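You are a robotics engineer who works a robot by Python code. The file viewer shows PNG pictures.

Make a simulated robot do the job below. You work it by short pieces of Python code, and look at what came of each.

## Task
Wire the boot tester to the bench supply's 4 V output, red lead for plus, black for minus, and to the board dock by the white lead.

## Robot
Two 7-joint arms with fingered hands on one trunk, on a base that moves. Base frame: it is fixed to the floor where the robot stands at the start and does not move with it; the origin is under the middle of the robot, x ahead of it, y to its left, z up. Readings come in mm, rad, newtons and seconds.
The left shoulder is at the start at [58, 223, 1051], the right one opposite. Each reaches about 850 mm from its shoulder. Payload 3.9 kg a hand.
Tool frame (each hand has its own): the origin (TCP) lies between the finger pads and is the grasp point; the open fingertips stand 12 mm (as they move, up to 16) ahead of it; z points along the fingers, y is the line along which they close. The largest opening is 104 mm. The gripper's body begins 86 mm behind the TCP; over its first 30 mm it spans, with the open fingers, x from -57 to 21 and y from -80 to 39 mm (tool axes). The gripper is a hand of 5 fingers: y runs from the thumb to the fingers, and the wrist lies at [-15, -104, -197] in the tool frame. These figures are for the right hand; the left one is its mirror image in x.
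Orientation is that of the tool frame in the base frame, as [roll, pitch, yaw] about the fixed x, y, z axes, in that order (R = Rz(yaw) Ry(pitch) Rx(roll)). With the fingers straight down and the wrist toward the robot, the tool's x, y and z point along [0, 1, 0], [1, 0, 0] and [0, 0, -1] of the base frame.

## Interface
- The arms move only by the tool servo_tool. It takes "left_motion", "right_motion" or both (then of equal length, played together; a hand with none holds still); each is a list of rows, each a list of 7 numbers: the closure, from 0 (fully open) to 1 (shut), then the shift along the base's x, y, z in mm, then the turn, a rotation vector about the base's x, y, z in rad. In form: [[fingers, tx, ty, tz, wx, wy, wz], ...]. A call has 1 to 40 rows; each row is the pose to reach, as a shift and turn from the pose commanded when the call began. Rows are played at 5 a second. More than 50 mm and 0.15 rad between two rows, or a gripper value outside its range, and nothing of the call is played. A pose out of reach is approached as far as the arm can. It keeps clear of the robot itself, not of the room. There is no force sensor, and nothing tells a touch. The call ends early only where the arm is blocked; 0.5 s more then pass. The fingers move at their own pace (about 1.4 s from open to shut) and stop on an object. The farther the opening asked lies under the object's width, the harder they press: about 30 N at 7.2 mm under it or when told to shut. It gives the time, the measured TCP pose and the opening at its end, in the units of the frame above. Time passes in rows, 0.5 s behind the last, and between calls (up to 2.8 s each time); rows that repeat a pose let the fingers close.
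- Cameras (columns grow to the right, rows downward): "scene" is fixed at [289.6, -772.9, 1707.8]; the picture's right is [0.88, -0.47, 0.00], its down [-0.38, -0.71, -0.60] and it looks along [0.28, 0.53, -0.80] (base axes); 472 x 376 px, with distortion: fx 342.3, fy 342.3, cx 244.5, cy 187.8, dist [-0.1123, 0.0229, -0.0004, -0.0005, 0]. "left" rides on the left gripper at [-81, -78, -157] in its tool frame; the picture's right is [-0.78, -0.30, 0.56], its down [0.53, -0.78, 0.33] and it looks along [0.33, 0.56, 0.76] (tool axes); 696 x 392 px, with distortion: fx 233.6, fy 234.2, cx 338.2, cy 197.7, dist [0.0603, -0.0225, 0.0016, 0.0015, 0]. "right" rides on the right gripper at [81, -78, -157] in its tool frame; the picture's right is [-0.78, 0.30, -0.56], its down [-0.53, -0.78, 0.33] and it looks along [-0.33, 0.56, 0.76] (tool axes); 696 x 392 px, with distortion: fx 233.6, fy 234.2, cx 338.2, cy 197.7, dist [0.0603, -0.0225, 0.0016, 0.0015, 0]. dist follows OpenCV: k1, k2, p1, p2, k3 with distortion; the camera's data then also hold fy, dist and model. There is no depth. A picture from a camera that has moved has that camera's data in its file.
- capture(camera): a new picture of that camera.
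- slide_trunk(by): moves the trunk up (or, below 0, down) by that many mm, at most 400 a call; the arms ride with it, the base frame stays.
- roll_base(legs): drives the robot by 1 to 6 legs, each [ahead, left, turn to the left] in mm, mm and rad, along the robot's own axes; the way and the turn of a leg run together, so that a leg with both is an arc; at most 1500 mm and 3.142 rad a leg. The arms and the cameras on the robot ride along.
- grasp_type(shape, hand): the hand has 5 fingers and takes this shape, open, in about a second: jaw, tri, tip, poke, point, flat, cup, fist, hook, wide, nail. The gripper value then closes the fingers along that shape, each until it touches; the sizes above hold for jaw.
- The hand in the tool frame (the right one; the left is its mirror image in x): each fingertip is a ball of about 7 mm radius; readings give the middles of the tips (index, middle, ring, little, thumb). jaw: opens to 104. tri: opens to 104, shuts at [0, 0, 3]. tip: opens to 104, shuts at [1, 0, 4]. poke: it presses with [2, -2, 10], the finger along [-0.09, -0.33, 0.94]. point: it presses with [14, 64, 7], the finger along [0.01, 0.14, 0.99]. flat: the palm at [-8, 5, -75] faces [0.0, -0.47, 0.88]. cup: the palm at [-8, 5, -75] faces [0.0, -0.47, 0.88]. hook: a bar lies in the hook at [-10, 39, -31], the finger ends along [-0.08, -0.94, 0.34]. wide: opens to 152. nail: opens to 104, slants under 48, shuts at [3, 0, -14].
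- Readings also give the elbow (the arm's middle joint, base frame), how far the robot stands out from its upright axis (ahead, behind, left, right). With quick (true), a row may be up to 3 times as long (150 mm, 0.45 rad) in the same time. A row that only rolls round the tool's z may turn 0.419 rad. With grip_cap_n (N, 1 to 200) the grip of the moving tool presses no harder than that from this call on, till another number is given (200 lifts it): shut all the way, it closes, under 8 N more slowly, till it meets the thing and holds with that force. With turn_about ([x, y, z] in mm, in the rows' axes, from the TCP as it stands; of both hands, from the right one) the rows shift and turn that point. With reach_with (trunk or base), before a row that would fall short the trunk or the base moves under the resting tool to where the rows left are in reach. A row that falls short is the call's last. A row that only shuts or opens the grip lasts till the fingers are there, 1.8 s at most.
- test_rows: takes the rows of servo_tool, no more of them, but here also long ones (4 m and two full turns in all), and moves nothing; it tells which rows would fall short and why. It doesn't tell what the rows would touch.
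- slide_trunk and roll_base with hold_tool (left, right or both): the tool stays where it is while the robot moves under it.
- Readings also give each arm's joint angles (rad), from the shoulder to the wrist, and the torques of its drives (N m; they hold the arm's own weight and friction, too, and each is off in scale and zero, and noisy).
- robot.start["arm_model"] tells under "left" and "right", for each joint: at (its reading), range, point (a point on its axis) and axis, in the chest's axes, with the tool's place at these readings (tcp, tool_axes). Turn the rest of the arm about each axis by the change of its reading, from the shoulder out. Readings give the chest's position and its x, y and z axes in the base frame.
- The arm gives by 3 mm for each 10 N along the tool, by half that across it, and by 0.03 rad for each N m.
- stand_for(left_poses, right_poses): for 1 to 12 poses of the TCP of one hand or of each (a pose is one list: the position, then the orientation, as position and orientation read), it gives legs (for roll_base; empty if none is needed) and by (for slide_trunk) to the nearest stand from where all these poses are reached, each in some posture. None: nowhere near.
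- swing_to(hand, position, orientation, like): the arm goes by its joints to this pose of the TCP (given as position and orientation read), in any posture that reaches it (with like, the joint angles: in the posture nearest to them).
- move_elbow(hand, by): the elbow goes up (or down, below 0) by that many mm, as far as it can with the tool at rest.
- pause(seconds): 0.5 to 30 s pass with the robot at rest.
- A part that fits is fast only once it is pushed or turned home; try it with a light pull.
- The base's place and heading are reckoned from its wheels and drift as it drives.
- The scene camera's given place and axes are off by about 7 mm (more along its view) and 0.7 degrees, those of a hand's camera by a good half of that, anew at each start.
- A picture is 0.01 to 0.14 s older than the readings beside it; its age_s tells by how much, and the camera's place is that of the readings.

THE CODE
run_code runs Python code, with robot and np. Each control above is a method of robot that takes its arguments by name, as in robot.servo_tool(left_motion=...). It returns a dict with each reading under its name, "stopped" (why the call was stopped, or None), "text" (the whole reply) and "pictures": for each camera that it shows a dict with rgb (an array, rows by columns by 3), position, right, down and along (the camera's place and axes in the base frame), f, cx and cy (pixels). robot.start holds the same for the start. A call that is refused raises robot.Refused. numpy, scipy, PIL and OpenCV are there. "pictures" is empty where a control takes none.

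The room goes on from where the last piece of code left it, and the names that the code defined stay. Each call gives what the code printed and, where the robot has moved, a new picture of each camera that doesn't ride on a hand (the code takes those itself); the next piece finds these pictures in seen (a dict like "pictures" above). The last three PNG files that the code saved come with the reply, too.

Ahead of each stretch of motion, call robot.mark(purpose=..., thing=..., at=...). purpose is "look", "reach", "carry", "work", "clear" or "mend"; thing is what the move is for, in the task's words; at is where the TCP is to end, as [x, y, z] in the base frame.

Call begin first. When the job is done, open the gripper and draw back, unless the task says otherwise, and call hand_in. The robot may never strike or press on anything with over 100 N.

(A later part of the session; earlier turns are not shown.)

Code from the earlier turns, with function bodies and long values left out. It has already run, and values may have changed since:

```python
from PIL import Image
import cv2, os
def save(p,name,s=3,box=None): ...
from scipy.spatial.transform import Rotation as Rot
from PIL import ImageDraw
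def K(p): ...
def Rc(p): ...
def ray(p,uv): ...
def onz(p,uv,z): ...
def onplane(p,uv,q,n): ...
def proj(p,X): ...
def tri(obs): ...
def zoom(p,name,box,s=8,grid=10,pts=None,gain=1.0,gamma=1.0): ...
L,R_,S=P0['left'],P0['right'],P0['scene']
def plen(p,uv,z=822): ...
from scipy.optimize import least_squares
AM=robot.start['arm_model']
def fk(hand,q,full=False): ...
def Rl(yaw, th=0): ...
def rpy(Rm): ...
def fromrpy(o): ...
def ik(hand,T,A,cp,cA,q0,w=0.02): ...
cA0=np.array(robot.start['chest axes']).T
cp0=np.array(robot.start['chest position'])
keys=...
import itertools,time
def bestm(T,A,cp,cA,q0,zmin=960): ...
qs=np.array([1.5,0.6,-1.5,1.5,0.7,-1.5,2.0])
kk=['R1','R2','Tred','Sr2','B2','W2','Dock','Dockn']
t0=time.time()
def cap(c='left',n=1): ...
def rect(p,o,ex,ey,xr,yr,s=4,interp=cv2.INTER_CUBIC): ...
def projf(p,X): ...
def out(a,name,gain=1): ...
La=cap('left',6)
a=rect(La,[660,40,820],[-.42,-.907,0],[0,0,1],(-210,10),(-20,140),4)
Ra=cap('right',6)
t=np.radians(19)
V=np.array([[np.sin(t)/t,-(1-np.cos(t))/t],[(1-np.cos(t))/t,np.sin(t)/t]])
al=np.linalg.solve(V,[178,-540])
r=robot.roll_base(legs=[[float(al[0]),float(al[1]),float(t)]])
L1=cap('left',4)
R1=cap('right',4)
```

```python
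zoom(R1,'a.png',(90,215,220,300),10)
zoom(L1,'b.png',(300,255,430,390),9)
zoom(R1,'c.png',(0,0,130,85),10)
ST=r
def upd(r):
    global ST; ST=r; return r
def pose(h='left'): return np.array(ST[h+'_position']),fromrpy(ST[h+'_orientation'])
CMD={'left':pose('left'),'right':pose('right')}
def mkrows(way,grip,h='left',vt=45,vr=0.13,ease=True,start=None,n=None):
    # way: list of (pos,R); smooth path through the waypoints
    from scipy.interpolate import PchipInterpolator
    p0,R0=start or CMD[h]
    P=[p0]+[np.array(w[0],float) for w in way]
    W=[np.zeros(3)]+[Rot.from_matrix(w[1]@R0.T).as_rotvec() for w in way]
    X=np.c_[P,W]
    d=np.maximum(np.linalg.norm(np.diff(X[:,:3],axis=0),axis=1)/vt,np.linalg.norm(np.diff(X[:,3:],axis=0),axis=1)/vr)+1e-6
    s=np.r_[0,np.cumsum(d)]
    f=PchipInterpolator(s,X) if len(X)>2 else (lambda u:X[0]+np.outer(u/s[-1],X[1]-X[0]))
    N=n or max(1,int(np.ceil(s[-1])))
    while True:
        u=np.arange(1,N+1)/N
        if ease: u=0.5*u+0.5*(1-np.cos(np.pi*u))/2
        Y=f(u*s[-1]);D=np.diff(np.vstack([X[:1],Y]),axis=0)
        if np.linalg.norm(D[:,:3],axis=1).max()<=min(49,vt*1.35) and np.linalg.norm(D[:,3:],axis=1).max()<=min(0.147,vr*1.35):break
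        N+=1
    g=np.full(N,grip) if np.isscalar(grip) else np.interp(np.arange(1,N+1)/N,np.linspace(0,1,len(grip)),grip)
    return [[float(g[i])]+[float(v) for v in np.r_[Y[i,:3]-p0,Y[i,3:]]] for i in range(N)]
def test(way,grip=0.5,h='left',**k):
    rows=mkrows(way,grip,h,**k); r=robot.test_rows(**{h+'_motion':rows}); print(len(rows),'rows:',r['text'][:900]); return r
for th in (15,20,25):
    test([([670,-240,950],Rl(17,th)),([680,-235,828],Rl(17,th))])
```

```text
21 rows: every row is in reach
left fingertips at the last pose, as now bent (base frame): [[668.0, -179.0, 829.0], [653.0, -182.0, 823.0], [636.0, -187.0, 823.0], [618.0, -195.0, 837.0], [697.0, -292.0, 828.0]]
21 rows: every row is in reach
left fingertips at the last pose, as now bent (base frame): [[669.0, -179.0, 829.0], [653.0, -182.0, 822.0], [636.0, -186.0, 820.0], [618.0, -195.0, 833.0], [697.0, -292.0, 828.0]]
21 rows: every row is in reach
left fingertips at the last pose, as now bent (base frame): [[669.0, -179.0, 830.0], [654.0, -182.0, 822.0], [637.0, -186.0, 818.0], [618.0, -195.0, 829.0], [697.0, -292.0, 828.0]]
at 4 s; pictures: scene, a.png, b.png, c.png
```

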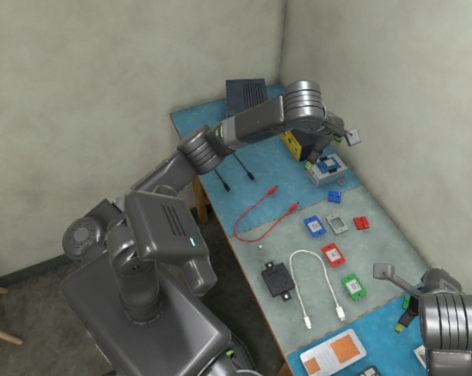

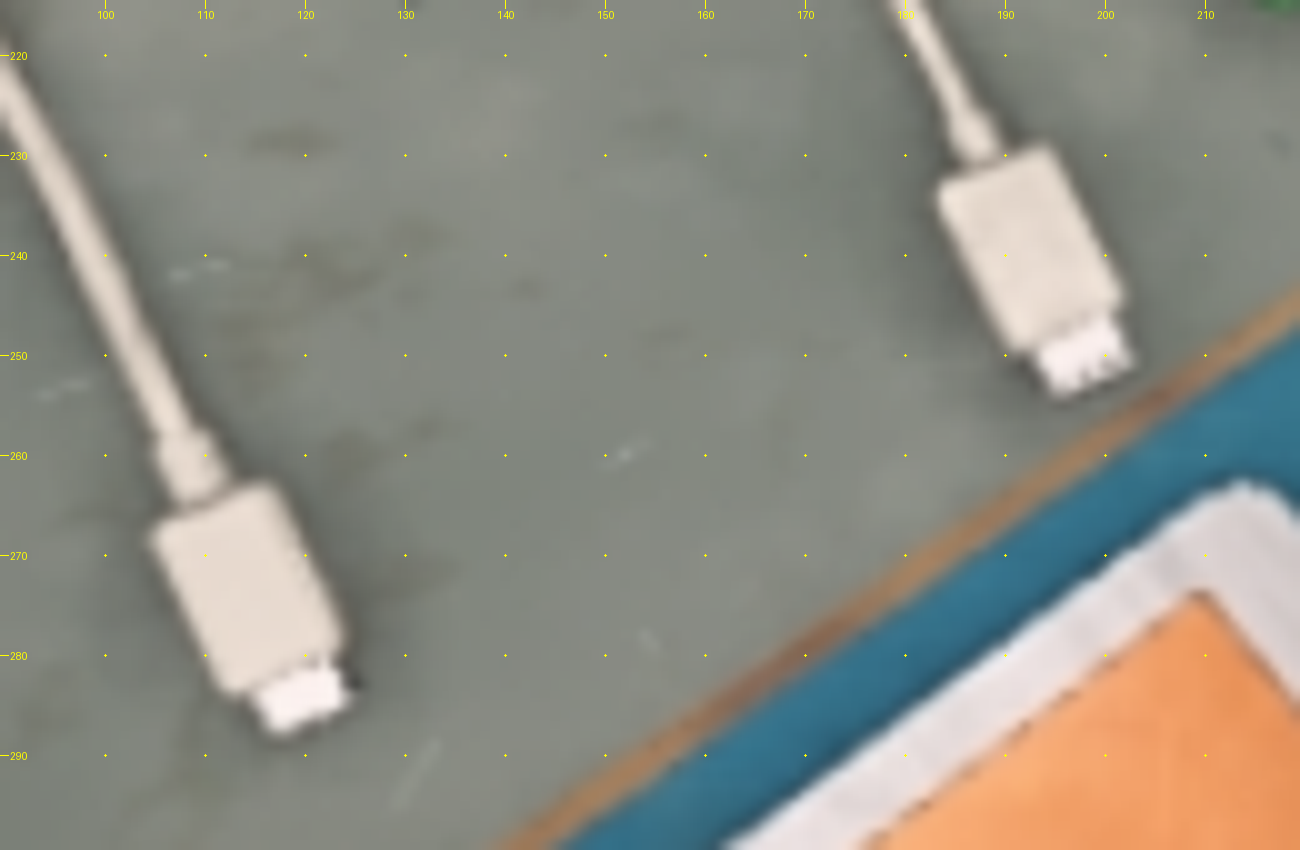

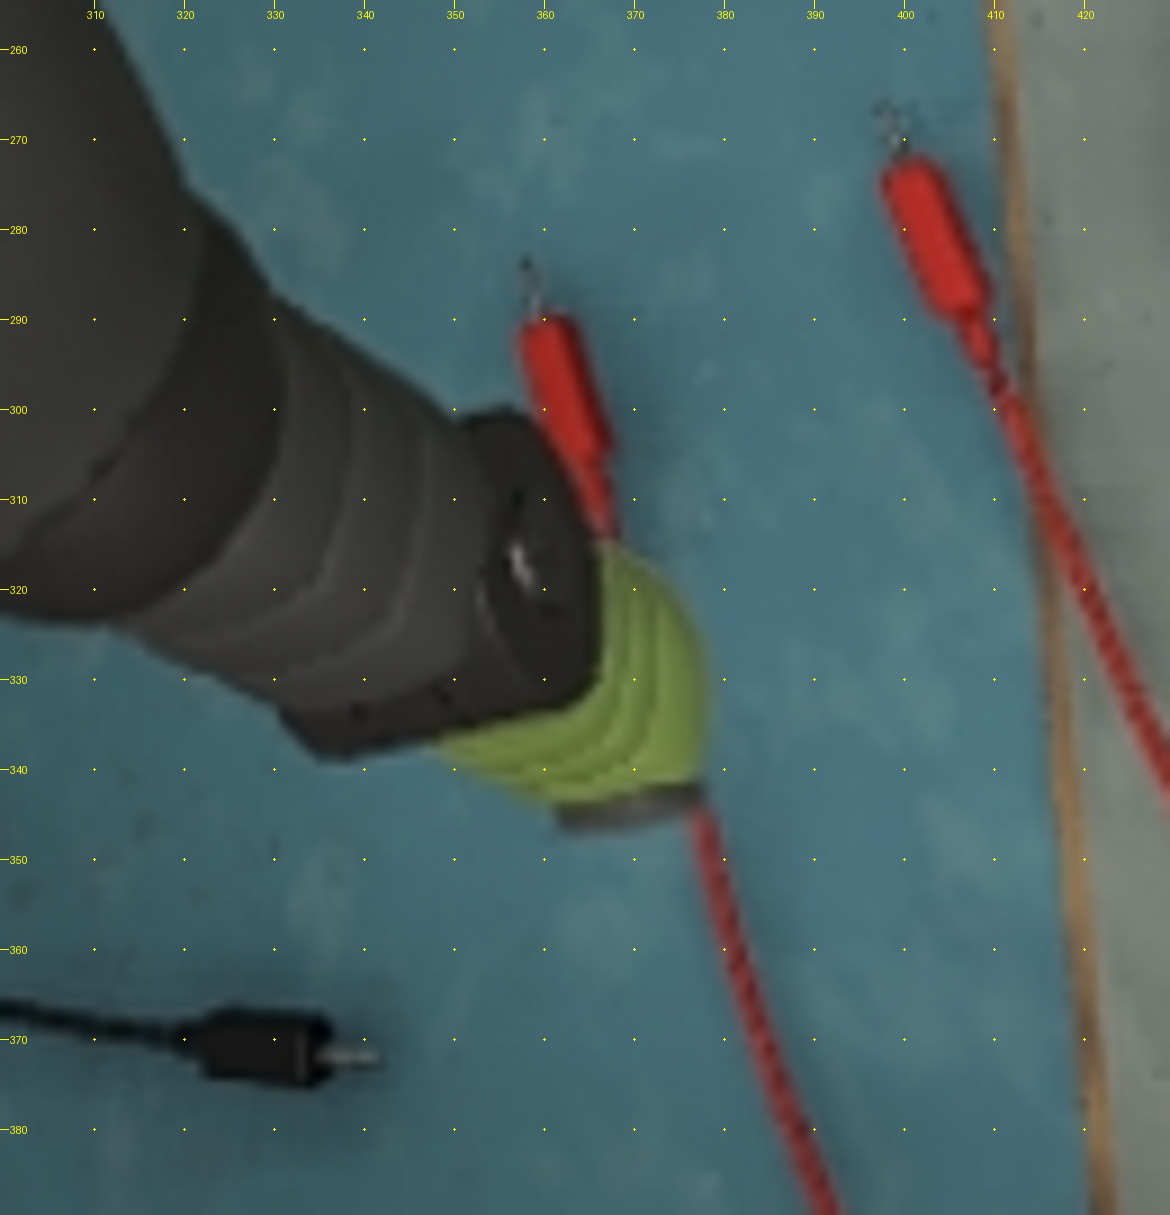

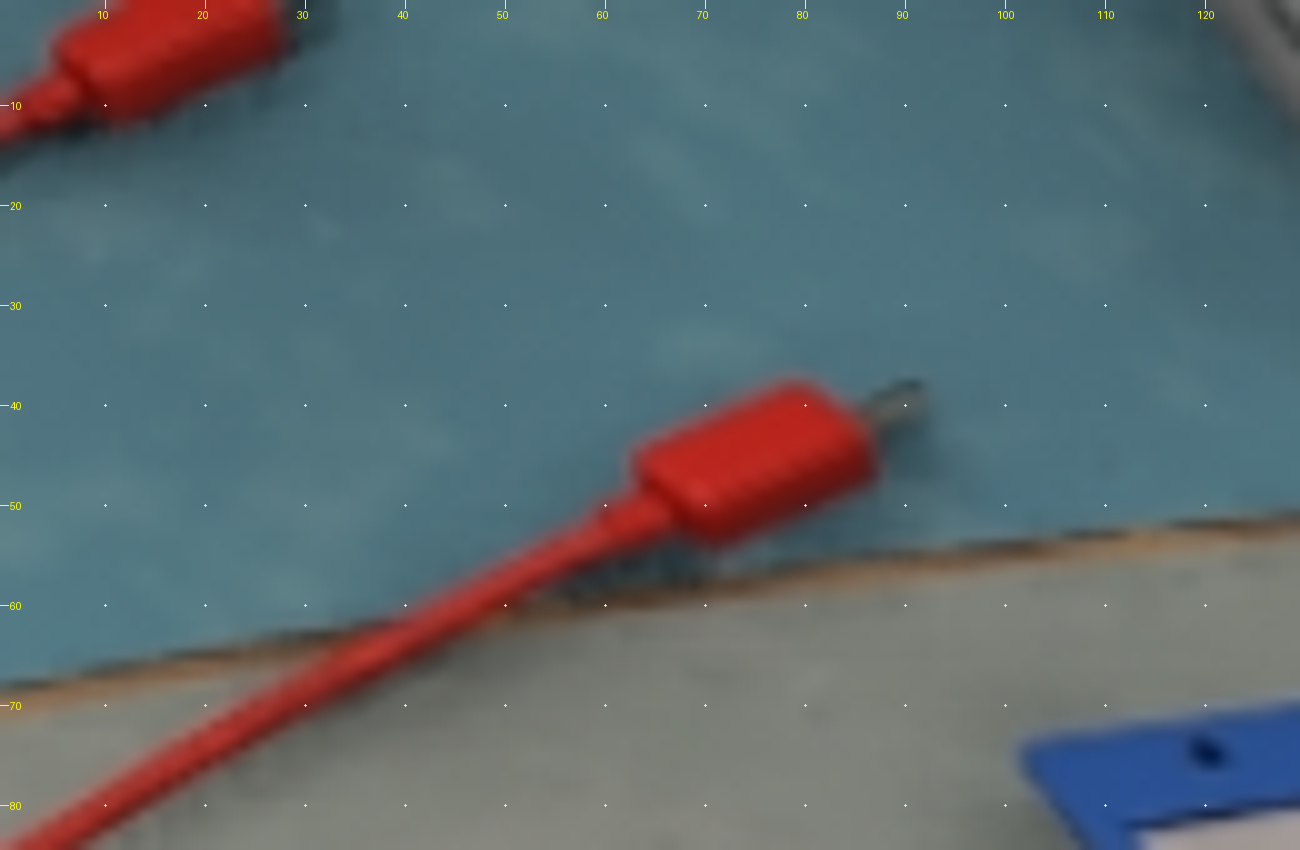

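```python
VIEWS=[]
def look(c='left',n=4,name=None):
    rs=[robot.capture(camera=c) for i in range(n)]
    p=dict(rs[-1]['pictures'][c]); p['rgb']=np.mean([np.asarray(q['pictures'][c]['rgb'],float) for q in rs],0)
    p['cam']=c
    if c!='scene':
        s=rs[-1] if (c+'_position') in rs[-1] else ST
        p['T']=np.array(s[c+'_position']);p['A']=fromrpy(s[c+'_orientation']);p['tips']=np.array(s[c+'_fingertips'])
    p['id']=len(VIEWS);VIEWS.append(p); return p
def go(way,grip,h='left',show=True,kw={},**k):
    rows=mkrows(way,grip,h,**k)
    r=robot.servo_tool(**{h+'_motion':rows},**kw); upd(r)
    CMD[h]=(np.array(way[-1][0],float),way[-1][1])
    if r['stopped']: print('STOPPED',r['stopped'])
    if show: rep(h,len(rows))
    return r
def rep(h='left',n=0):
    p,A=pose(h)
    print(n,'rows t',ST['t'],'pos',p,'err',(p-CMD[h][0]).round(1),'rot err deg',np.degrees(Rot.from_matrix(A@CMD[h][1].T).as_rotvec()).round(2),'open',ST[h+'_opening'],'\n  q',ST[h+'_joint angles'],'elbow',ST[h+'_elbow'],'\n  tips',ST[h+'_fingertips'],'\n  tau',ST[h+'_joint torques'])
v=look('left');v=look('right');v=look('scene')
print(robot.capture(camera='left').keys())
r=upd(robot.grasp_type(shape='tip',hand='left'));rep()
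go([([690,-330,1030],Rl(-25,15))],[0,0.5])
v=look();save(v,'l.png',2)
```

```text
dict_keys(['stopped', 'text', 'taken', 'pictures'])
0 rows t 4.6 pos [ 720.9 -379.9 1111.1] err [ 1.6 -1.2  1.2] rot err deg [0.11 0.04 0.  ] open 97.7 
  q [1.859, 0.0, -0.817, 1.29, 0.771, -2.016, 0.888] elbow [470.2, -228.9, 1104.2] 
  tips [[0.0, 57.4, 2.6], [9.6, -3.0, -44.9], [24.4, -7.2, -53.0], [35.5, -9.0, -55.6], [-0.2, -59.7, 2.4]] 
  tau [17.7, -1.42, 3.62, 2.92, -0.53, 0.83, -0.1]
8 rows t 7.6 pos [ 689.2 -330.3 1034.4] err [-0.8 -0.3  4.4] rot err deg [ 0.22  0.14 -0.21] open 50.7 
  q [1.923, 0.271, -1.276, 1.625, 1.045, -2.016, 2.004] elbow [432.6, -154.9, 1120.1] 
  tips [[0.4, 33.4, 3.8], [9.5, -4.2, -47.4], [24.7, -7.4, -55.1], [36.2, -7.0, -62.4], [0.0, -34.5, 3.7]] 
  tau [18.11, -2.08, 5.15, 0.54, -0.8, 0.51, -0.09]
at 8 s; pictures: scene, l.png
```

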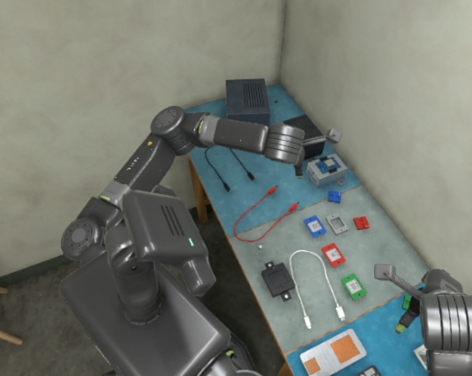

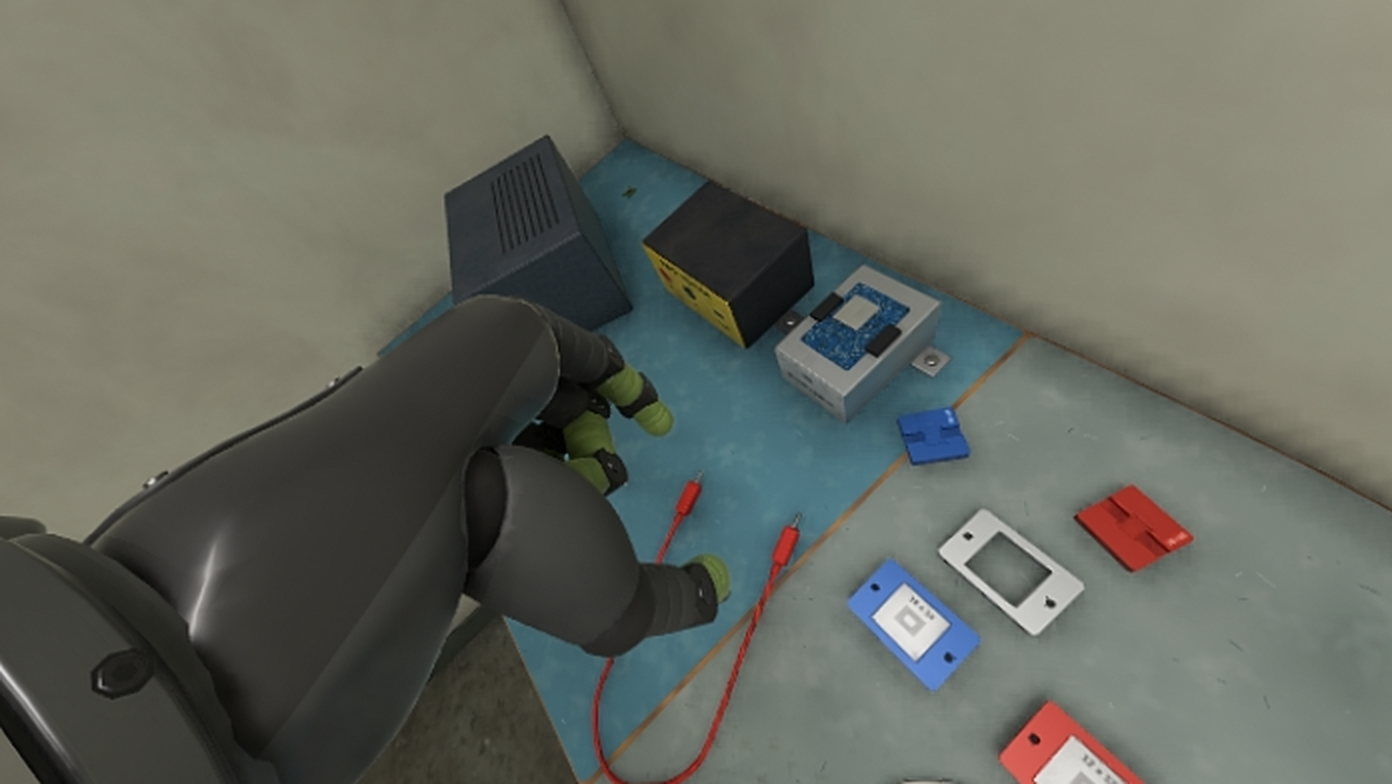

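```python
go([([672,-255,925],Rl(10,22))],[0.5,0.68])
v=look();save(v,'l.png',2)
print(ST['chest position'],ST['robot x, y, heading'])
for p in VIEWS:
    if p['cam']=='left': print((p['position']-p['T'])@p['A'], (p['A'].T@Rc(p)).round(4).tolist())
```

```text
6 rows t 9.5 pos [ 672.1 -255.9  929.6] err [ 0.1 -0.9  4.6] rot err deg [-0.04  0.05  0.22] open 33.4 
  q [1.943, 0.354, -1.658, 1.689, 1.162, -1.988, 2.74] elbow [415.0, -133.0, 1111.9] 
  tips [[0.0, 23.7, 3.4], [9.5, -4.2, -47.4], [24.4, -7.5, -55.8], [36.3, -7.9, -61.9], [0.2, -25.1, 2.5]] 
  tau [17.47, -2.29, 5.2, 0.04, -0.7, -0.17, -0.19]
[199.9, -550.6, 1058.3] [182.6, -558.4, 0.343]
[ -82.221  -76.252 -158.279] [[-0.7768, 0.5333, 0.3349], [-0.2954, -0.7782, 0.5541], [0.5562, 0.3314, 0.7621]]
[ -82.596  -77.236 -156.293] [[-0.7767, 0.5342, 0.3337], [-0.2967, -0.7776, 0.5544], [0.5556, 0.3316, 0.7625]]
[ -81.092  -79.656 -154.549] [[-0.7752, 0.5362, 0.3338], [-0.2965, -0.7757, 0.5572], [0.5577, 0.3331, 0.7603]]
at 9 s; pictures: scene, l.png
```

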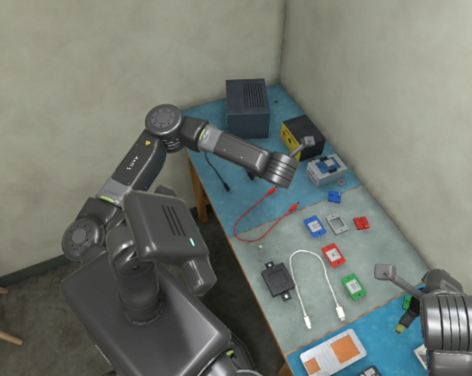

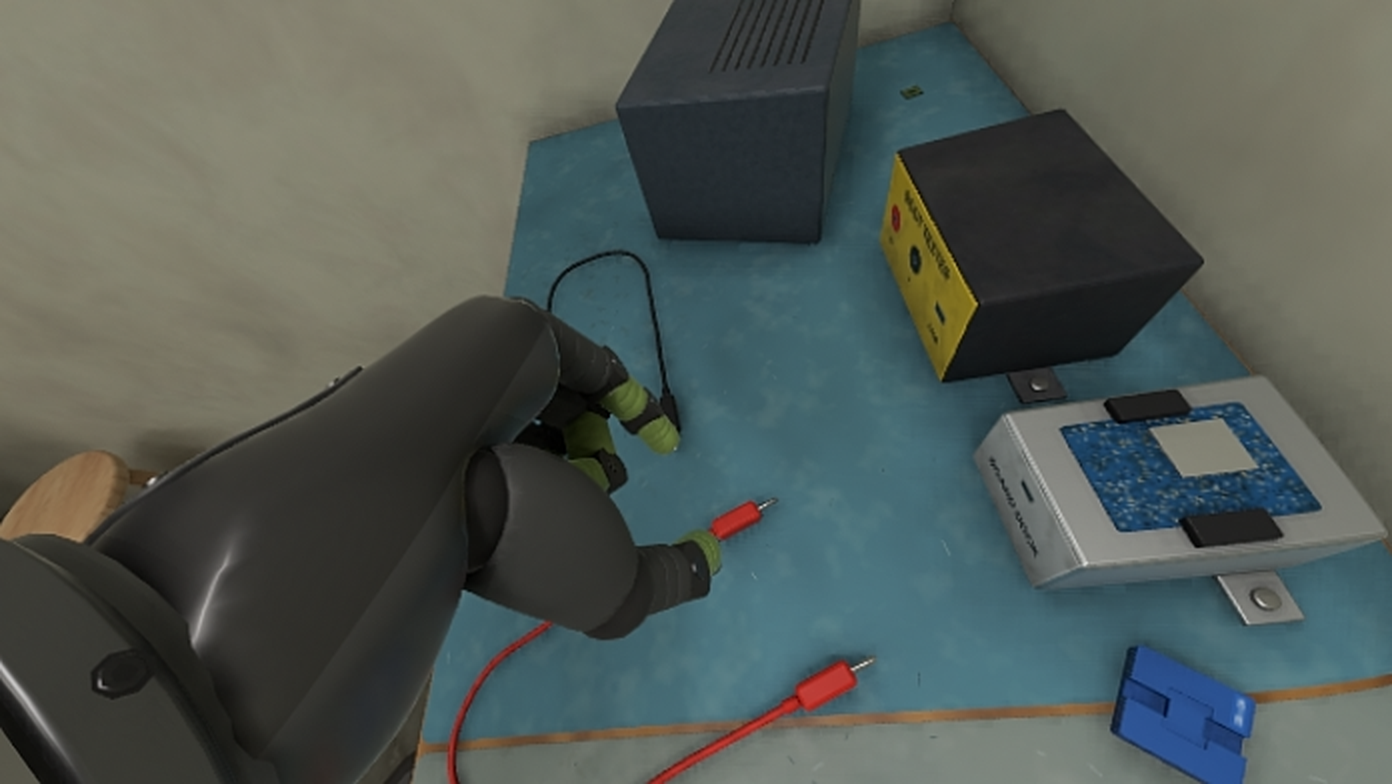

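```python
for i in range(3):
    r=robot.capture(camera='left');p=r['pictures']['left'];print(p['position'],p['along'],p['right'],r['text'],r['taken'])
print(v['position'],v['along'])
print({k:x for k,x in ST.items() if k not in('pictures','text')})
print(ST['pictures'].keys())
r=robot.test_rows(left_motion=[[0.68,0,0,0,0,0,0]]);print({k:x for k,x in r.items() if k not in('pictures',)})
pl=robot.start['pictures'];print(pl.keys())
T=np.array(robot.start['left_position']);A=fromrpy(robot.start['left_orientation'])
print((L['position']-T)@A,(A.T@Rc(L)).round(4))
```

```text
[ 703.4 -331.1 1103.3] [-0.124  0.543 -0.83 ] [ 0.965 -0.127 -0.227] taken 
[ 703.4 -331.1 1103.3] [-0.124  0.543 -0.83 ] [ 0.965 -0.127 -0.227] taken 
[ 703.4 -331.1 1103.3] [-0.124  0.543 -0.83 ] [ 0.965 -0.127 -0.227] taken 
[ 703.4 -331.1 1103.3] [-0.124  0.543 -0.83 ]
{'stopped': None, 't': 9.5, 'left_position': [672.1, -255.9, 929.6], 'left_orientation': [-3.141, 0.383, -2.963], 'left_opening': 33.4, 'left_shape': 'tip', 'left_fingertips': [[0.0, 23.7, 3.4], [9.5, -4.2, -47.4], [24.4, -7.5, -55.8], [36.3, -7.9, -61.9], [0.2, -25.1, 2.5]], 'left_joint angles': [1.943, 0.354, -1.658, 1.689, 1.162, -1.988, 2.74], 'left_joint torques': [17.47, -2.29, 5.2, 0.04, -0.7, -0.17, -0.19], 'left_elbow': [415.0, -133.0, 1111.9], 'right_position': [675.4, -755.3, 1078.9], 'right_orientation': [-3.14, -0.003, 1.914], 'right_opening': 103.6, 'right_shape': 'jaw', 'right_fingertips': [[5.9, 57.5, 2.5], [-11.4, 59.1, 3.2], [-27.8, 59.1, -0.8], [-42.3, 56.5, -18.7], [0.4, -59.9, 1.9]], 'right_joint angles': [1.513, 1.196, -0.393, 2.068, -1.672, 2.002, -2.466], 'right_joint torques': [9.08, 1.55, 3.82, -0.81, -0.42, -0.57, 0.11], 'right_elbow': [532.1, -988.8, 1039.7], "left joints allow a turn about the tool's z of":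 [2.269, -0.349], 'trunk travel left (down, up)': [-175.0, 216.0], 'robot x, y, heading': [182.6, -558.4, 0.343], 'stands out': [578.0, 423.0, 377.0, 605.0], 'chest position': [199.9, -550.6, 1058.3], 'chest axes': [[0.9283, 0.3322, -0.167], [-0.3367, 0.9416, 0.0015], [0.1577, 0.0548, 0.986]]}
dict_keys([])
{'stopped': None, 'text': 'every row is in reach\nleft fingertips at the last pose, as now bent (base frame): [[668.0, -232.0, 923.0], [646.0, -264.0, 967.0], [629.0, -271.0, 969.0], [617.0, -274.0, 971.0], [677.0, -280.0, 924.0]]', 'every row is in reach': '', 'left fingertips at the last pose, as now bent (base frame)': [[668.0, -232.0, 923.0], [646.0, -264.0, 967.0], [629.0, -271.0, 969.0], [617.0, -274.0, 971.0], [677.0, -280.0, 924.0]]}
dict_keys(['scene', 'right', 'left'])
[ -80.727  -77.723 -157.027] [[-0.777  0.534  0.334]
 [-0.296 -0.777  0.555]
 [ 0.556  0.332  0.762]]
at 9 s; pictures: scene
```

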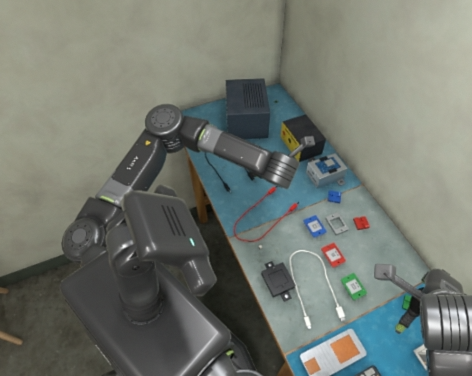

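```python
for p,c in ((La,'left'),(Ra,'right')):
    p['cam']=c;p['id']=len(VIEWS);p['T']=np.array(robot.start[c+'_position']);p['A']=fromrpy(robot.start[c+'_orientation']);p['old']=True;VIEWS.append(p)
for p in VIEWS:
    p['rep']=(np.array(p['position'],float),Rot.from_matrix(Rc(p)).as_matrix())
    print(p['id'],p['cam'],p['rep'][0])
Z0=820.
def ortho(p,xr=(450,1000),yr=(-750,300),s=1,z=None):
    return rect(p,[0,0,Z0 if z is None else z],[0,-1,0],[1,0,0],(-yr[1],-yr[0]),xr,s)
ims=[ortho(VIEWS[i]) for i in (4,3,5)]
def hp(a,s1=1.0,s2=6):
    g=np.log(a.mean(2)+8); return cv2.GaussianBlur(g,(0,0),s1)-cv2.GaussianBlur(g,(0,0),s2)
out(np.vstack(ims),'a.png',1.3)
out(128+2500*np.vstack([hp(np.clip(a,0,255)) for a in ims]),'b.png')
```

```text
0 left [ 675.4 -481.7 1268.3]
1 right [ 574.2 -703.4 1237.9]
2 scene [ 289.6 -772.9 1707.8]
3 left [ 692.3 -417.6 1206.4]
4 left [ 703.4 -331.1 1103.3]
5 left [ 489.9  -98.3 1267.5]
6 right [ 321.1 -274.1 1236.9]
at 9 s; pictures: a.png, b.png
```

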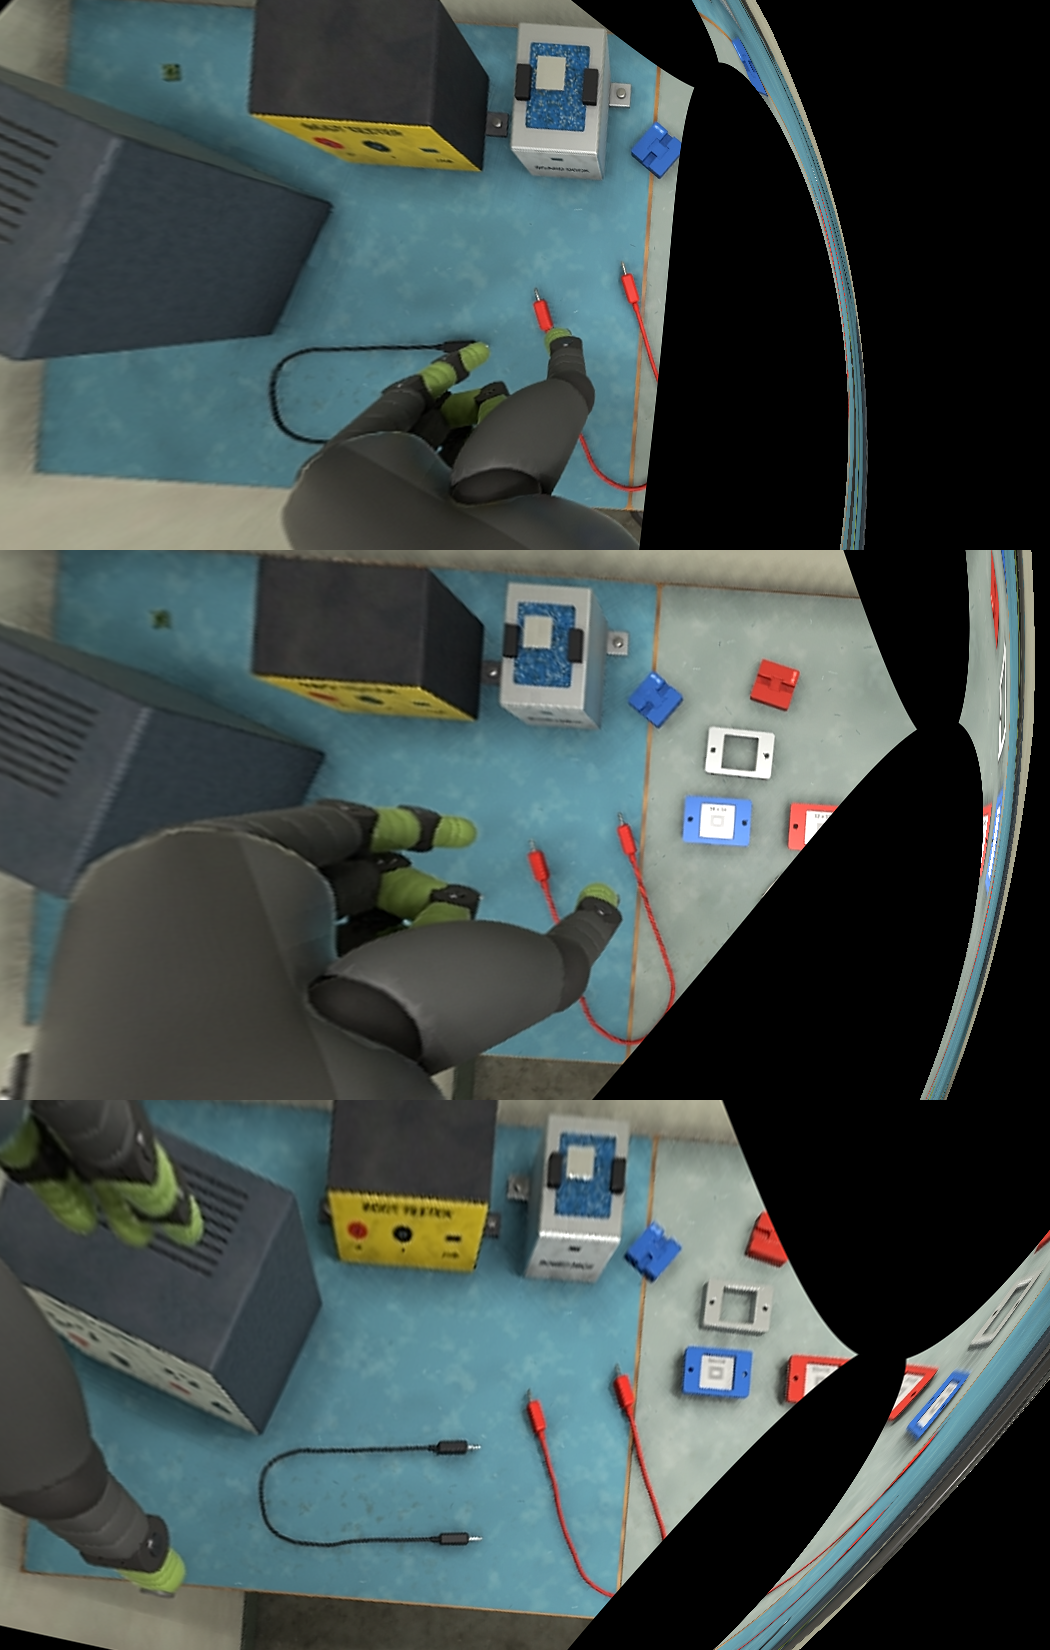

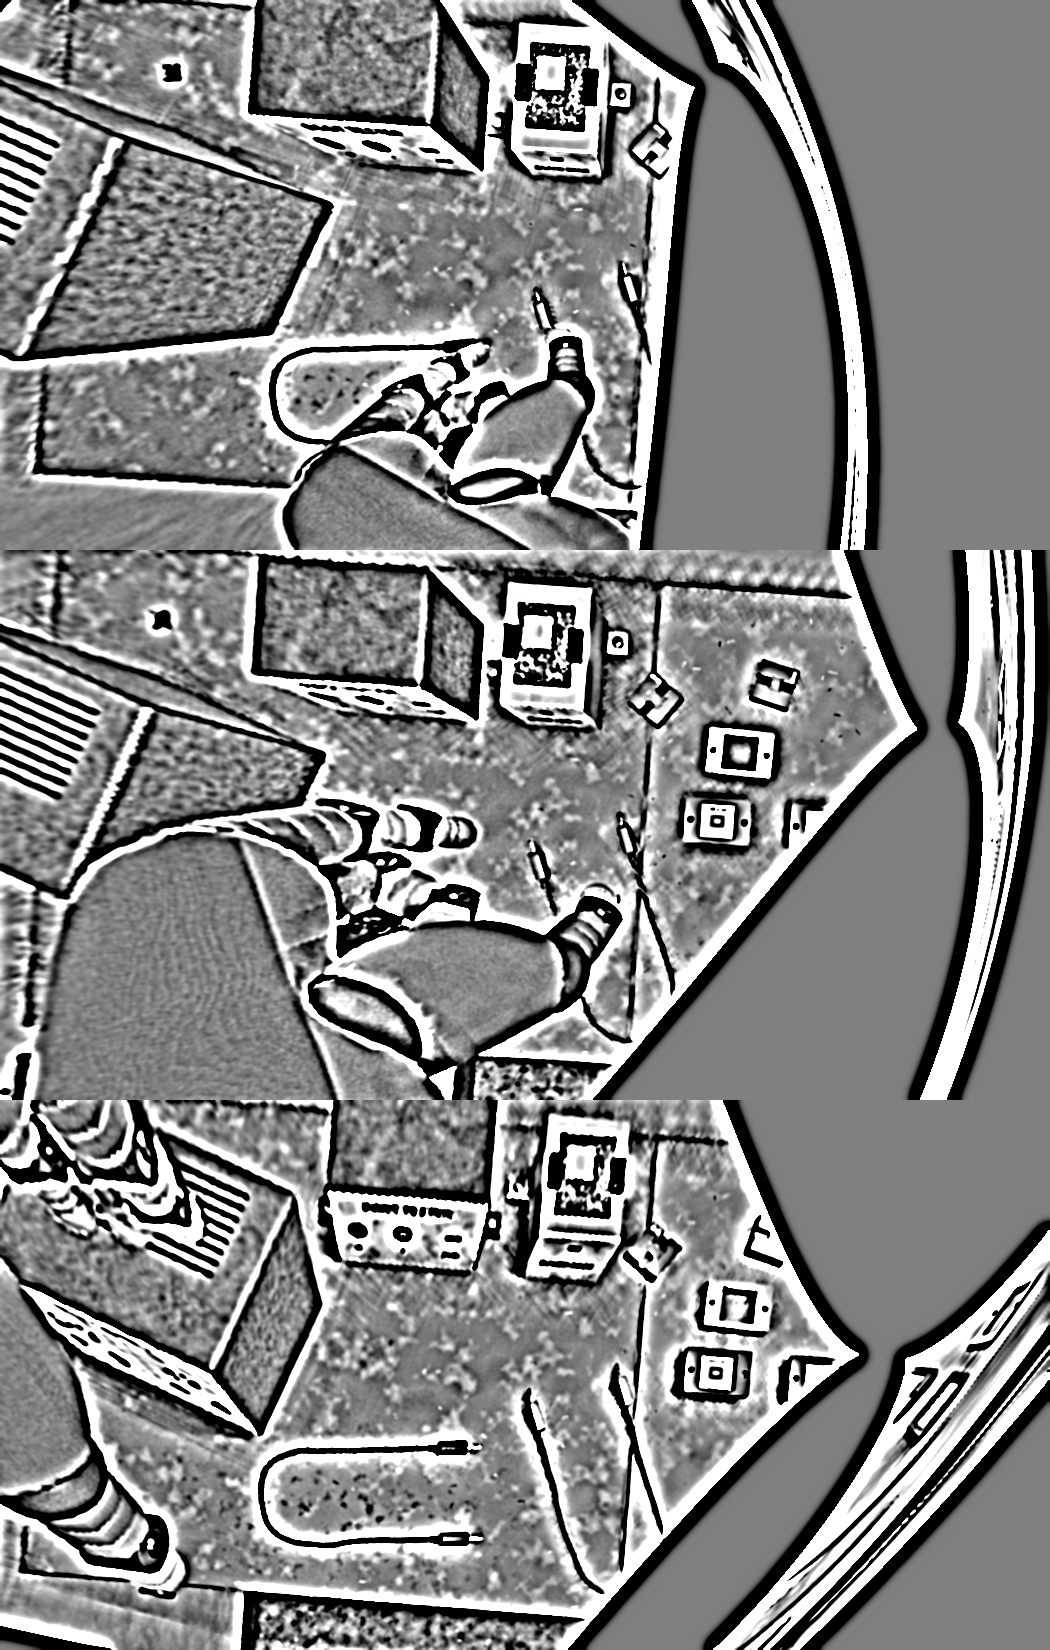

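```python
from scipy import ndimage as ndi
HE={'left':np.zeros(6),'right':np.zeros(6)}; ODO=np.zeros(3)
def setpose(p,d):
    p['d']=np.array(d,float); p0,R0=p['rep']; Rn=R0@Rot.from_rotvec(d[3:]).as_matrix()
    p['position']=p0+R0@d[:3]; p['right'],p['down'],p['along']=Rn.T
def odoJ(p):
    p0,R0=p['rep'];J=np.zeros((6,3))
    if p.get('old'):
        J[:3,0]=R0[0];J[:3,1]=R0[1];J[:3,2]=R0.T@np.cross([0,0,1],p0);J[3:,2]=R0[2]
    return J
def prep(p):
    if 'rep' not in p: p['rep']=(np.array(p['position'],float),Rot.from_matrix(Rc(p)).as_matrix())
    if 'd' not in p: setpose(p,HE[p['cam']]+odoJ(p)@ODO)
    if 'g' in p: return
    a=np.asarray(p['rgb'],np.float32); p['g']=np.log(a.mean(2)+8).astype(np.float32)
    r,g,b=[cv2.GaussianBlur(a[...,i],(0,0),0.6) for i in range(3)]
    blue=(b>1.17*r)&(g>1.17*r)&(g>0.80*b)&(g<1.02*b)&(g>55)
    grey=(g>0.99*r)&(g<1.16*r)&(b>0.93*r)&(b<1.15*r)&(g>90)&(g<175)&(g>b)
    p['mblue']=ndi.binary_erosion(ndi.binary_closing(blue,iterations=0+1),iterations=2).astype(np.float32)
    p['mgrey']=ndi.binary_erosion(grey,iterations=2).astype(np.float32)
    m=np.ones(p['g'].shape,np.uint8)
    poly=np.array([(0,260),(40,262),(175,178),(235,142),(270,145),(330,175),(350,215),(368,285),(385,345),(300,335),(235,310),(200,392),(0,392)])
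    if p['cam']=='right': poly=np.c_[695-poly[:,0],poly[:,1]]
    cv2.fillPoly(m,[poly.astype(np.int32)],0); p['mfree']=m.astype(np.float32)
FEAT=[]
def addf(X,ex,ey,h,kind,step=1.0,name=None,sig=1.0):
    FEAT.append(dict(X=np.array(X,float),ex=np.array(ex,float),ey=np.array(ey,float),h=h,kind=kind,step=step,obs={},name=name,sig=sig))
for x in np.arange(505,990,28):
    for y in np.arange(-690,270,28):
        if x<505+0.07*(y+320)+5 or x>940+0.07*(y+320)-5: continue
        if -365<y+0.07*(x-500)<-300: continue
        addf([x,y,Z0],[1,0,0],[0,1,0],18,'blue' if y+0.07*(x-500)>-330 else 'grey')
def patch(p,f,m):
    n=int(round(f['h']/f['step']))+m; s=np.arange(-n,n+1)*f['step']
    X=(f['X'][None,None]+s[None,:,None]*f['ex']+s[:,None,None]*f['ey']).reshape(-1,3)
    c=(f['X']-p['position'])@Rc(p)
    if c[2]<50 or np.hypot(c[0],c[1])/c[2]>1.6: return None
    nn=np.cross(f['ex'],f['ey']);dv=p['position']-f['X'];cs=nn@dv/np.linalg.norm(dv)
    if cs<0.2: return None
    uv=projf(p,X).reshape(2*n+1,2*n+1,2).astype(np.float32)
    H,W=p['g'].shape
    if not(3<uv[n,n,0]<W-4 and 3<uv[n,n,1]<H-4): return None
    mk=p['m'+f['kind']] if f['kind'] in('blue','grey') else p['mfree']
    if f['kind']=='grey': mk=mk*p['mfree']
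    M=(cv2.remap(mk,uv[...,0],uv[...,1],cv2.INTER_LINEAR)>0.99).astype(np.float32)
    if M[m:-m,m:-m].mean()<0.55: return None
    g=cv2.remap(p['g'],uv[...,0],uv[...,1],cv2.INTER_CUBIC,borderMode=cv2.BORDER_REPLICATE)
    J=np.c_[uv[n,n+1]-uv[n,n-1],uv[n+1,n]-uv[n-1,n]]/2/f['step']
    sv=np.linalg.svd(J)[1]
    if sv[1]<0.25: return None
    nb=lambda s_:cv2.GaussianBlur(g*M,(0,0),s_)/(cv2.GaussianBlur(M,(0,0),s_)+1e-4)
    return (nb(f['sig']/f['step'])-nb(5*f['sig']/f['step']))*M,M,sv[1]
def match(views,m=4,feats=None,thr=0.7,newonly=None):
    for p in views: prep(p)
    cnt=0
    for f in feats or FEAT:
        if newonly is None: f['obs']={}; vs=views
        else: vs=[p for p in views if p['id'] in newonly or p['id']==f.get('ref')or len(f['obs'])<2]
        mm=int(np.ceil(m/f['step']))
        if newonly is not None and not any(patch(VIEWS[i],f,mm) is not None for i in newonly): continue
        ps={p['id']:patch(p,f,mm) for p in vs}; ps={k:x for k,x in ps.items() if x is not None}
        if len(ps)<2: continue
        keep=newonly is not None and len(f['obs'])>=2 and f['ref'] in ps
        if newonly is not None and len(f['obs'])>=2 and not keep: continue
        cands=[f['ref']] if keep else sorted(ps,key=lambda k:-ps[k][2]*ps[k][1].mean()**2)[:2]
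        best=None
        for ref in cands:
            off=np.zeros(3)
            if keep: off=onplane(VIEWS[ref],f['obs'][ref][0],f['X'],np.cross(f['ex'],f['ey']))-f['X']
            a,Ma,_=ps[ref];a=a[mm:-mm,mm:-mm];Ma=Ma[mm:-mm,mm:-mm]
            ob={ref:(projf(VIEWS[ref],f['X']+off)[0],1.0)}
            cc=lambda x,y:cv2.matchTemplate(x,y,cv2.TM_CCORR)
            for k,(b,Mb,sv) in ps.items():
                if k==ref: continue
                C=cc(b,a)/np.sqrt(np.maximum(cc(b*b,Ma)*cc(Mb,a*a),1e-12))
                i,j=np.unravel_index(C.argmax(),C.shape)
                if C[i,j]<thr or i in(0,2*mm) or j in(0,2*mm): continue
                if cc(Mb,Ma)[i,j]<0.45*Ma.size: continue
                w=C[i-1:i+2,j-1:j+2];gr=np.array([w[1,2]-w[1,0],w[2,1]-w[0,1]])/2
                hxy=(w[2,2]+w[0,0]-w[0,2]-w[2,0])/4
                Hs=np.array([[w[1,2]+w[1,0]-2*w[1,1],hxy],[hxy,w[2,1]+w[0,1]-2*w[1,1]]]);ev=np.linalg.eigvalsh(-Hs)
                if ev[0]<0.12*ev[1] or ev[0]<=0: continue
                d=(np.array([j-mm,i-mm])-np.linalg.solve(Hs,gr))*f['step']
                ob[k]=(projf(VIEWS[k],f['X']+off+d[0]*f['ex']+d[1]*f['ey'])[0],float(C[i,j]))
            if best is None or len(ob)>len(best[1]): best=(ref,ob)
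            if len(ob)>=0.7*len(ps): break
        if len(best[1])>=2:
            f['ref']=best[0]
            if keep: f['obs'].update(best[1])
            else: f['obs']=best[1]
SIG=np.r_[[0.7]*3,[0.0015]*3]
def ba(views,it=5,verbose=True):
    global Z0,ODO
    ix={p['id']:6*i for i,p in enumerate(views)};n=6*len(views);iH={'left':n,'right':n+6};iO=n+12;iZ=n+15;n+=16
    fs=[f for f in FEAT if sum(k in ix for k in f['obs'])>=2];fi=[]
    for f in fs: fi.append(n);n+=3
    for _ in range(it):
        H=np.zeros((n,n));g=np.zeros(n);stats={}
        def add(cols,J,r):
            H[np.ix_(cols,cols)]+=J.T@J;g[cols]+=J.T@r
        for p in views:
            k=p['id'];sel=[(f,i) for f,i in zip(fs,fi) if k in f['obs']]
            c0=list(range(ix[k],ix[k]+6))
            if sel:
                X=np.array([f['X'] for f,i in sel]);U=np.array([f['obs'][k][0] for f,i in sel]);u0=projf(p,X);d0=p['d'].copy()
                Jp=np.zeros((len(X),2,9))
                for a in range(6):
                    e=np.zeros(6);e[a]=1e-2 if a<3 else 1e-5;setpose(p,d0+e);Jp[:,:,a]=(projf(p,X+0)-u0)/e[a]
                setpose(p,d0)
                for a in range(3): Jp[:,:,6+a]=(projf(p,X+np.eye(3)[a]*1e-2)-u0)/1e-2
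                r=u0-U;e=np.linalg.norm(r,axis=1);stats[k]=(len(X),round(float(np.median(e)),2))
                sc=max(0.25,1.5*np.median(e))
                for j,(f,i) in enumerate(sel):
                    w=1/0.2/np.sqrt(1+(e[j]/sc)**2)
                    add(c0+[i,i+1,i+2],Jp[j]*w,r[j]*w)
            Jo=odoJ(p);s=SIG*p.get('loose',1)
            add(c0+list(range(iH[p['cam']],iH[p['cam']]+6))+[iO,iO+1,iO+2],np.c_[np.eye(6),-np.eye(6),-Jo]/s[:,None],(p['d']-HE[p['cam']]-Jo@ODO)/s)
        for c in iH:
            s=np.r_[[2.5]*3,[0.005]*3];add(list(range(iH[c],iH[c]+6)),np.diag(1/s),HE[c]/s)
        s=np.array([15,15,.02]);add([iO,iO+1,iO+2],np.diag(1/s),ODO/s)
        for f,i in zip(fs,fi):
            if f['kind'] in('blue','grey'):
                s=0.05 if f['kind']=='blue' else 0.3
                add([i+2,iZ],np.array([[1,-1.]])/s,np.array([f['X'][2]-Z0])/s)
            H[range(i,i+3),range(i,i+3)]+=1e-3
        dx=-np.linalg.solve(H,g)
        for p in views: setpose(p,p['d']+dx[ix[p['id']]:ix[p['id']]+6])
        for c in iH: HE[c]=HE[c]+dx[iH[c]:iH[c]+6]
        ODO=ODO+dx[iO:iO+3];Z0+=dx[iZ]
        for f,i in zip(fs,fi): f['X']=f['X']+dx[i:i+3]
    for f in FEAT:
        if f['kind'] in('blue','grey') and len(f['obs'])<2: f['X'][2]=Z0
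    if verbose:
        sd=np.sqrt(np.diag(np.linalg.inv(H)))
        print('Z0',round(Z0,2),'+-',sd[iZ].round(2),'HE',HE['left'][:3].round(2),np.degrees(HE['left'][3:]).round(2),'sd',sd[iH['left']:iH['left']+3].round(2),'| R',HE['right'][:3].round(2),np.degrees(HE['right'][3:]).round(2),'ODO',ODO)
        for p in views[-int(verbose) if verbose is not True else 0:]:
            e=p['d']-HE[p['cam']]-odoJ(p)@ODO
            print(' ',p['id'],p['cam'],stats.get(p['id']),(p['rep'][1]@e[:3]).round(2),np.degrees(p['rep'][1]@e[3:]).round(2),'sd',sd[ix[p['id']]:ix[p['id']]+3].round(2))
def HV(): return [p for p in VIEWS if p['cam']!='scene' and not p.get('skip')]
t0=time.time()
match(HV(),m=16,thr=0.65);ba(HV());print(time.time()-t0)
match(HV(),m=4);ba(HV());print(time.time()-t0)
```

```text
Z0 807.68 +- 1.56 HE [ 1.2  -1.96  7.1 ] [-0.38  0.23 -0.23] sd [0.81 0.8  1.35] | R [ 2.99  3.61 -6.88] [-0.31  0.12 -0.18] ODO [ -2.443 -10.464   0.011]
  0 left (158, 0.1) [ 0.09  0.66 -0.39] [ 0.   -0.01 -0.05] sd [0.86 0.82 1.41]
  1 right (87, 0.15) [-0.08 -0.36  0.  ] [-0.01  0.02 -0.03] sd [1.44 1.09 1.39]
  3 left (86, 0.11) [ 0.17 -0.39 -0.7 ] [-0.07  0.    0.04] sd [0.83 0.84 1.36]
  4 left (86, 0.09) [-0.2   0.09  1.1 ] [-0.01  0.04  0.02] sd [0.84 0.81 1.29]
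  5 left (137, 0.08) [ 0.25 -0.18 -0.35] [-0.03  0.    0.  ] sd [1.31 1.17 1.5 ]
  6 right (108, 0.09) [-0.26  0.16  0.45] [-0.02  0.    0.02] sd [1.33 1.17 1.62]
11.988456726074219
Z0 805.87 +- 1.58 HE [ 1.61 -2.09  7.81] [-0.4   0.21 -0.26] sd [0.81 0.79 1.36] | R [ 3.32  4.02 -6.21] [-0.3   0.1  -0.21] ODO [-3.304 -9.347  0.011]
  0 left (152, 0.09) [ 0.04  0.64 -0.29] [-0.   -0.02 -0.06] sd [0.86 0.81 1.41]
  1 right (85, 0.1) [-0.08 -0.42  0.02] [-0.01  0.02 -0.02] sd [1.43 1.09 1.39]
  3 left (85, 0.09) [ 0.24 -0.37 -0.72] [-0.07  0.01  0.04] sd [0.82 0.83 1.36]
  4 left (84, 0.07) [-0.19  0.17  0.95] [-0.03  0.04  0.02] sd [0.84 0.8  1.3 ]
  5 left (133, 0.07) [ 0.21 -0.18 -0.34] [-0.04 -0.02  0.  ] sd [1.3  1.17 1.5 ]
  6 right (108, 0.06) [-0.22  0.16  0.39] [-0.02 -0.    0.02] sd [1.33 1.16 1.61]
21.046066522598267
at 9 s; pictures: none, as the robot has not moved
```

```python
C0=np.array([-81,-78,-157.]);C0=np.array([-80.9,-77.8,-157.0])
RT=Rot.from_matrix(np.array([[-0.777,0.534,0.334],[-0.296,-0.777,0.555],[0.556,0.332,0.762]])).as_matrix()
def toolcam(he=None):
    he=HE['left'] if he is None else he
    p=dict(VIEWS[0]);p['rep']=(C0,RT);setpose(p,he);return p
def circ(pc,c,r=7,n=24):
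    d=c-pc['position'];d/=np.linalg.norm(d);a=np.cross(d,[1,0,0]);a/=np.linalg.norm(a);b=np.cross(d,a)
    t=np.linspace(0,2*np.pi,n,endpoint=False);return projf(pc,c+r*(np.outer(np.cos(t),a)+np.outer(np.sin(t),b)))
def zoom2(p,box,s,sets,gain=1.3,gamma=1.0,grid=10):
    zoom(p,'_t.png',box,s,gain=gain,gamma=gamma,grid=grid);im=Image.open('_t.png').copy();os.remove('_t.png');d=ImageDraw.Draw(im)
    for pts,col in sets:
        for u,v_ in pts:
            X=(u-box[0]+.5)*s;Y=(v_-box[1]+.5)*s;d.ellipse([X-1.5,Y-1.5,X+1.5,Y+1.5],fill=col)
    return im
ims=[]
for k in (0,3,4):
    p=VIEWS[k];sets=[]
    for he,col in ((np.zeros(6),(255,0,0)),(HE['left'],(0,255,255))):
        pc=toolcam(he)
        for i in ((0,1,4) if k==0 else (0,4)): sets.append((circ(pc,p['tips'][i]),col))
    ims.append(zoom2(p,(295,160,390,355),6,sets))
Image.fromarray(np.hstack([np.array(i) for i in ims])).save('a.png')
```

```text
at 9 s; pictures: a.png
```

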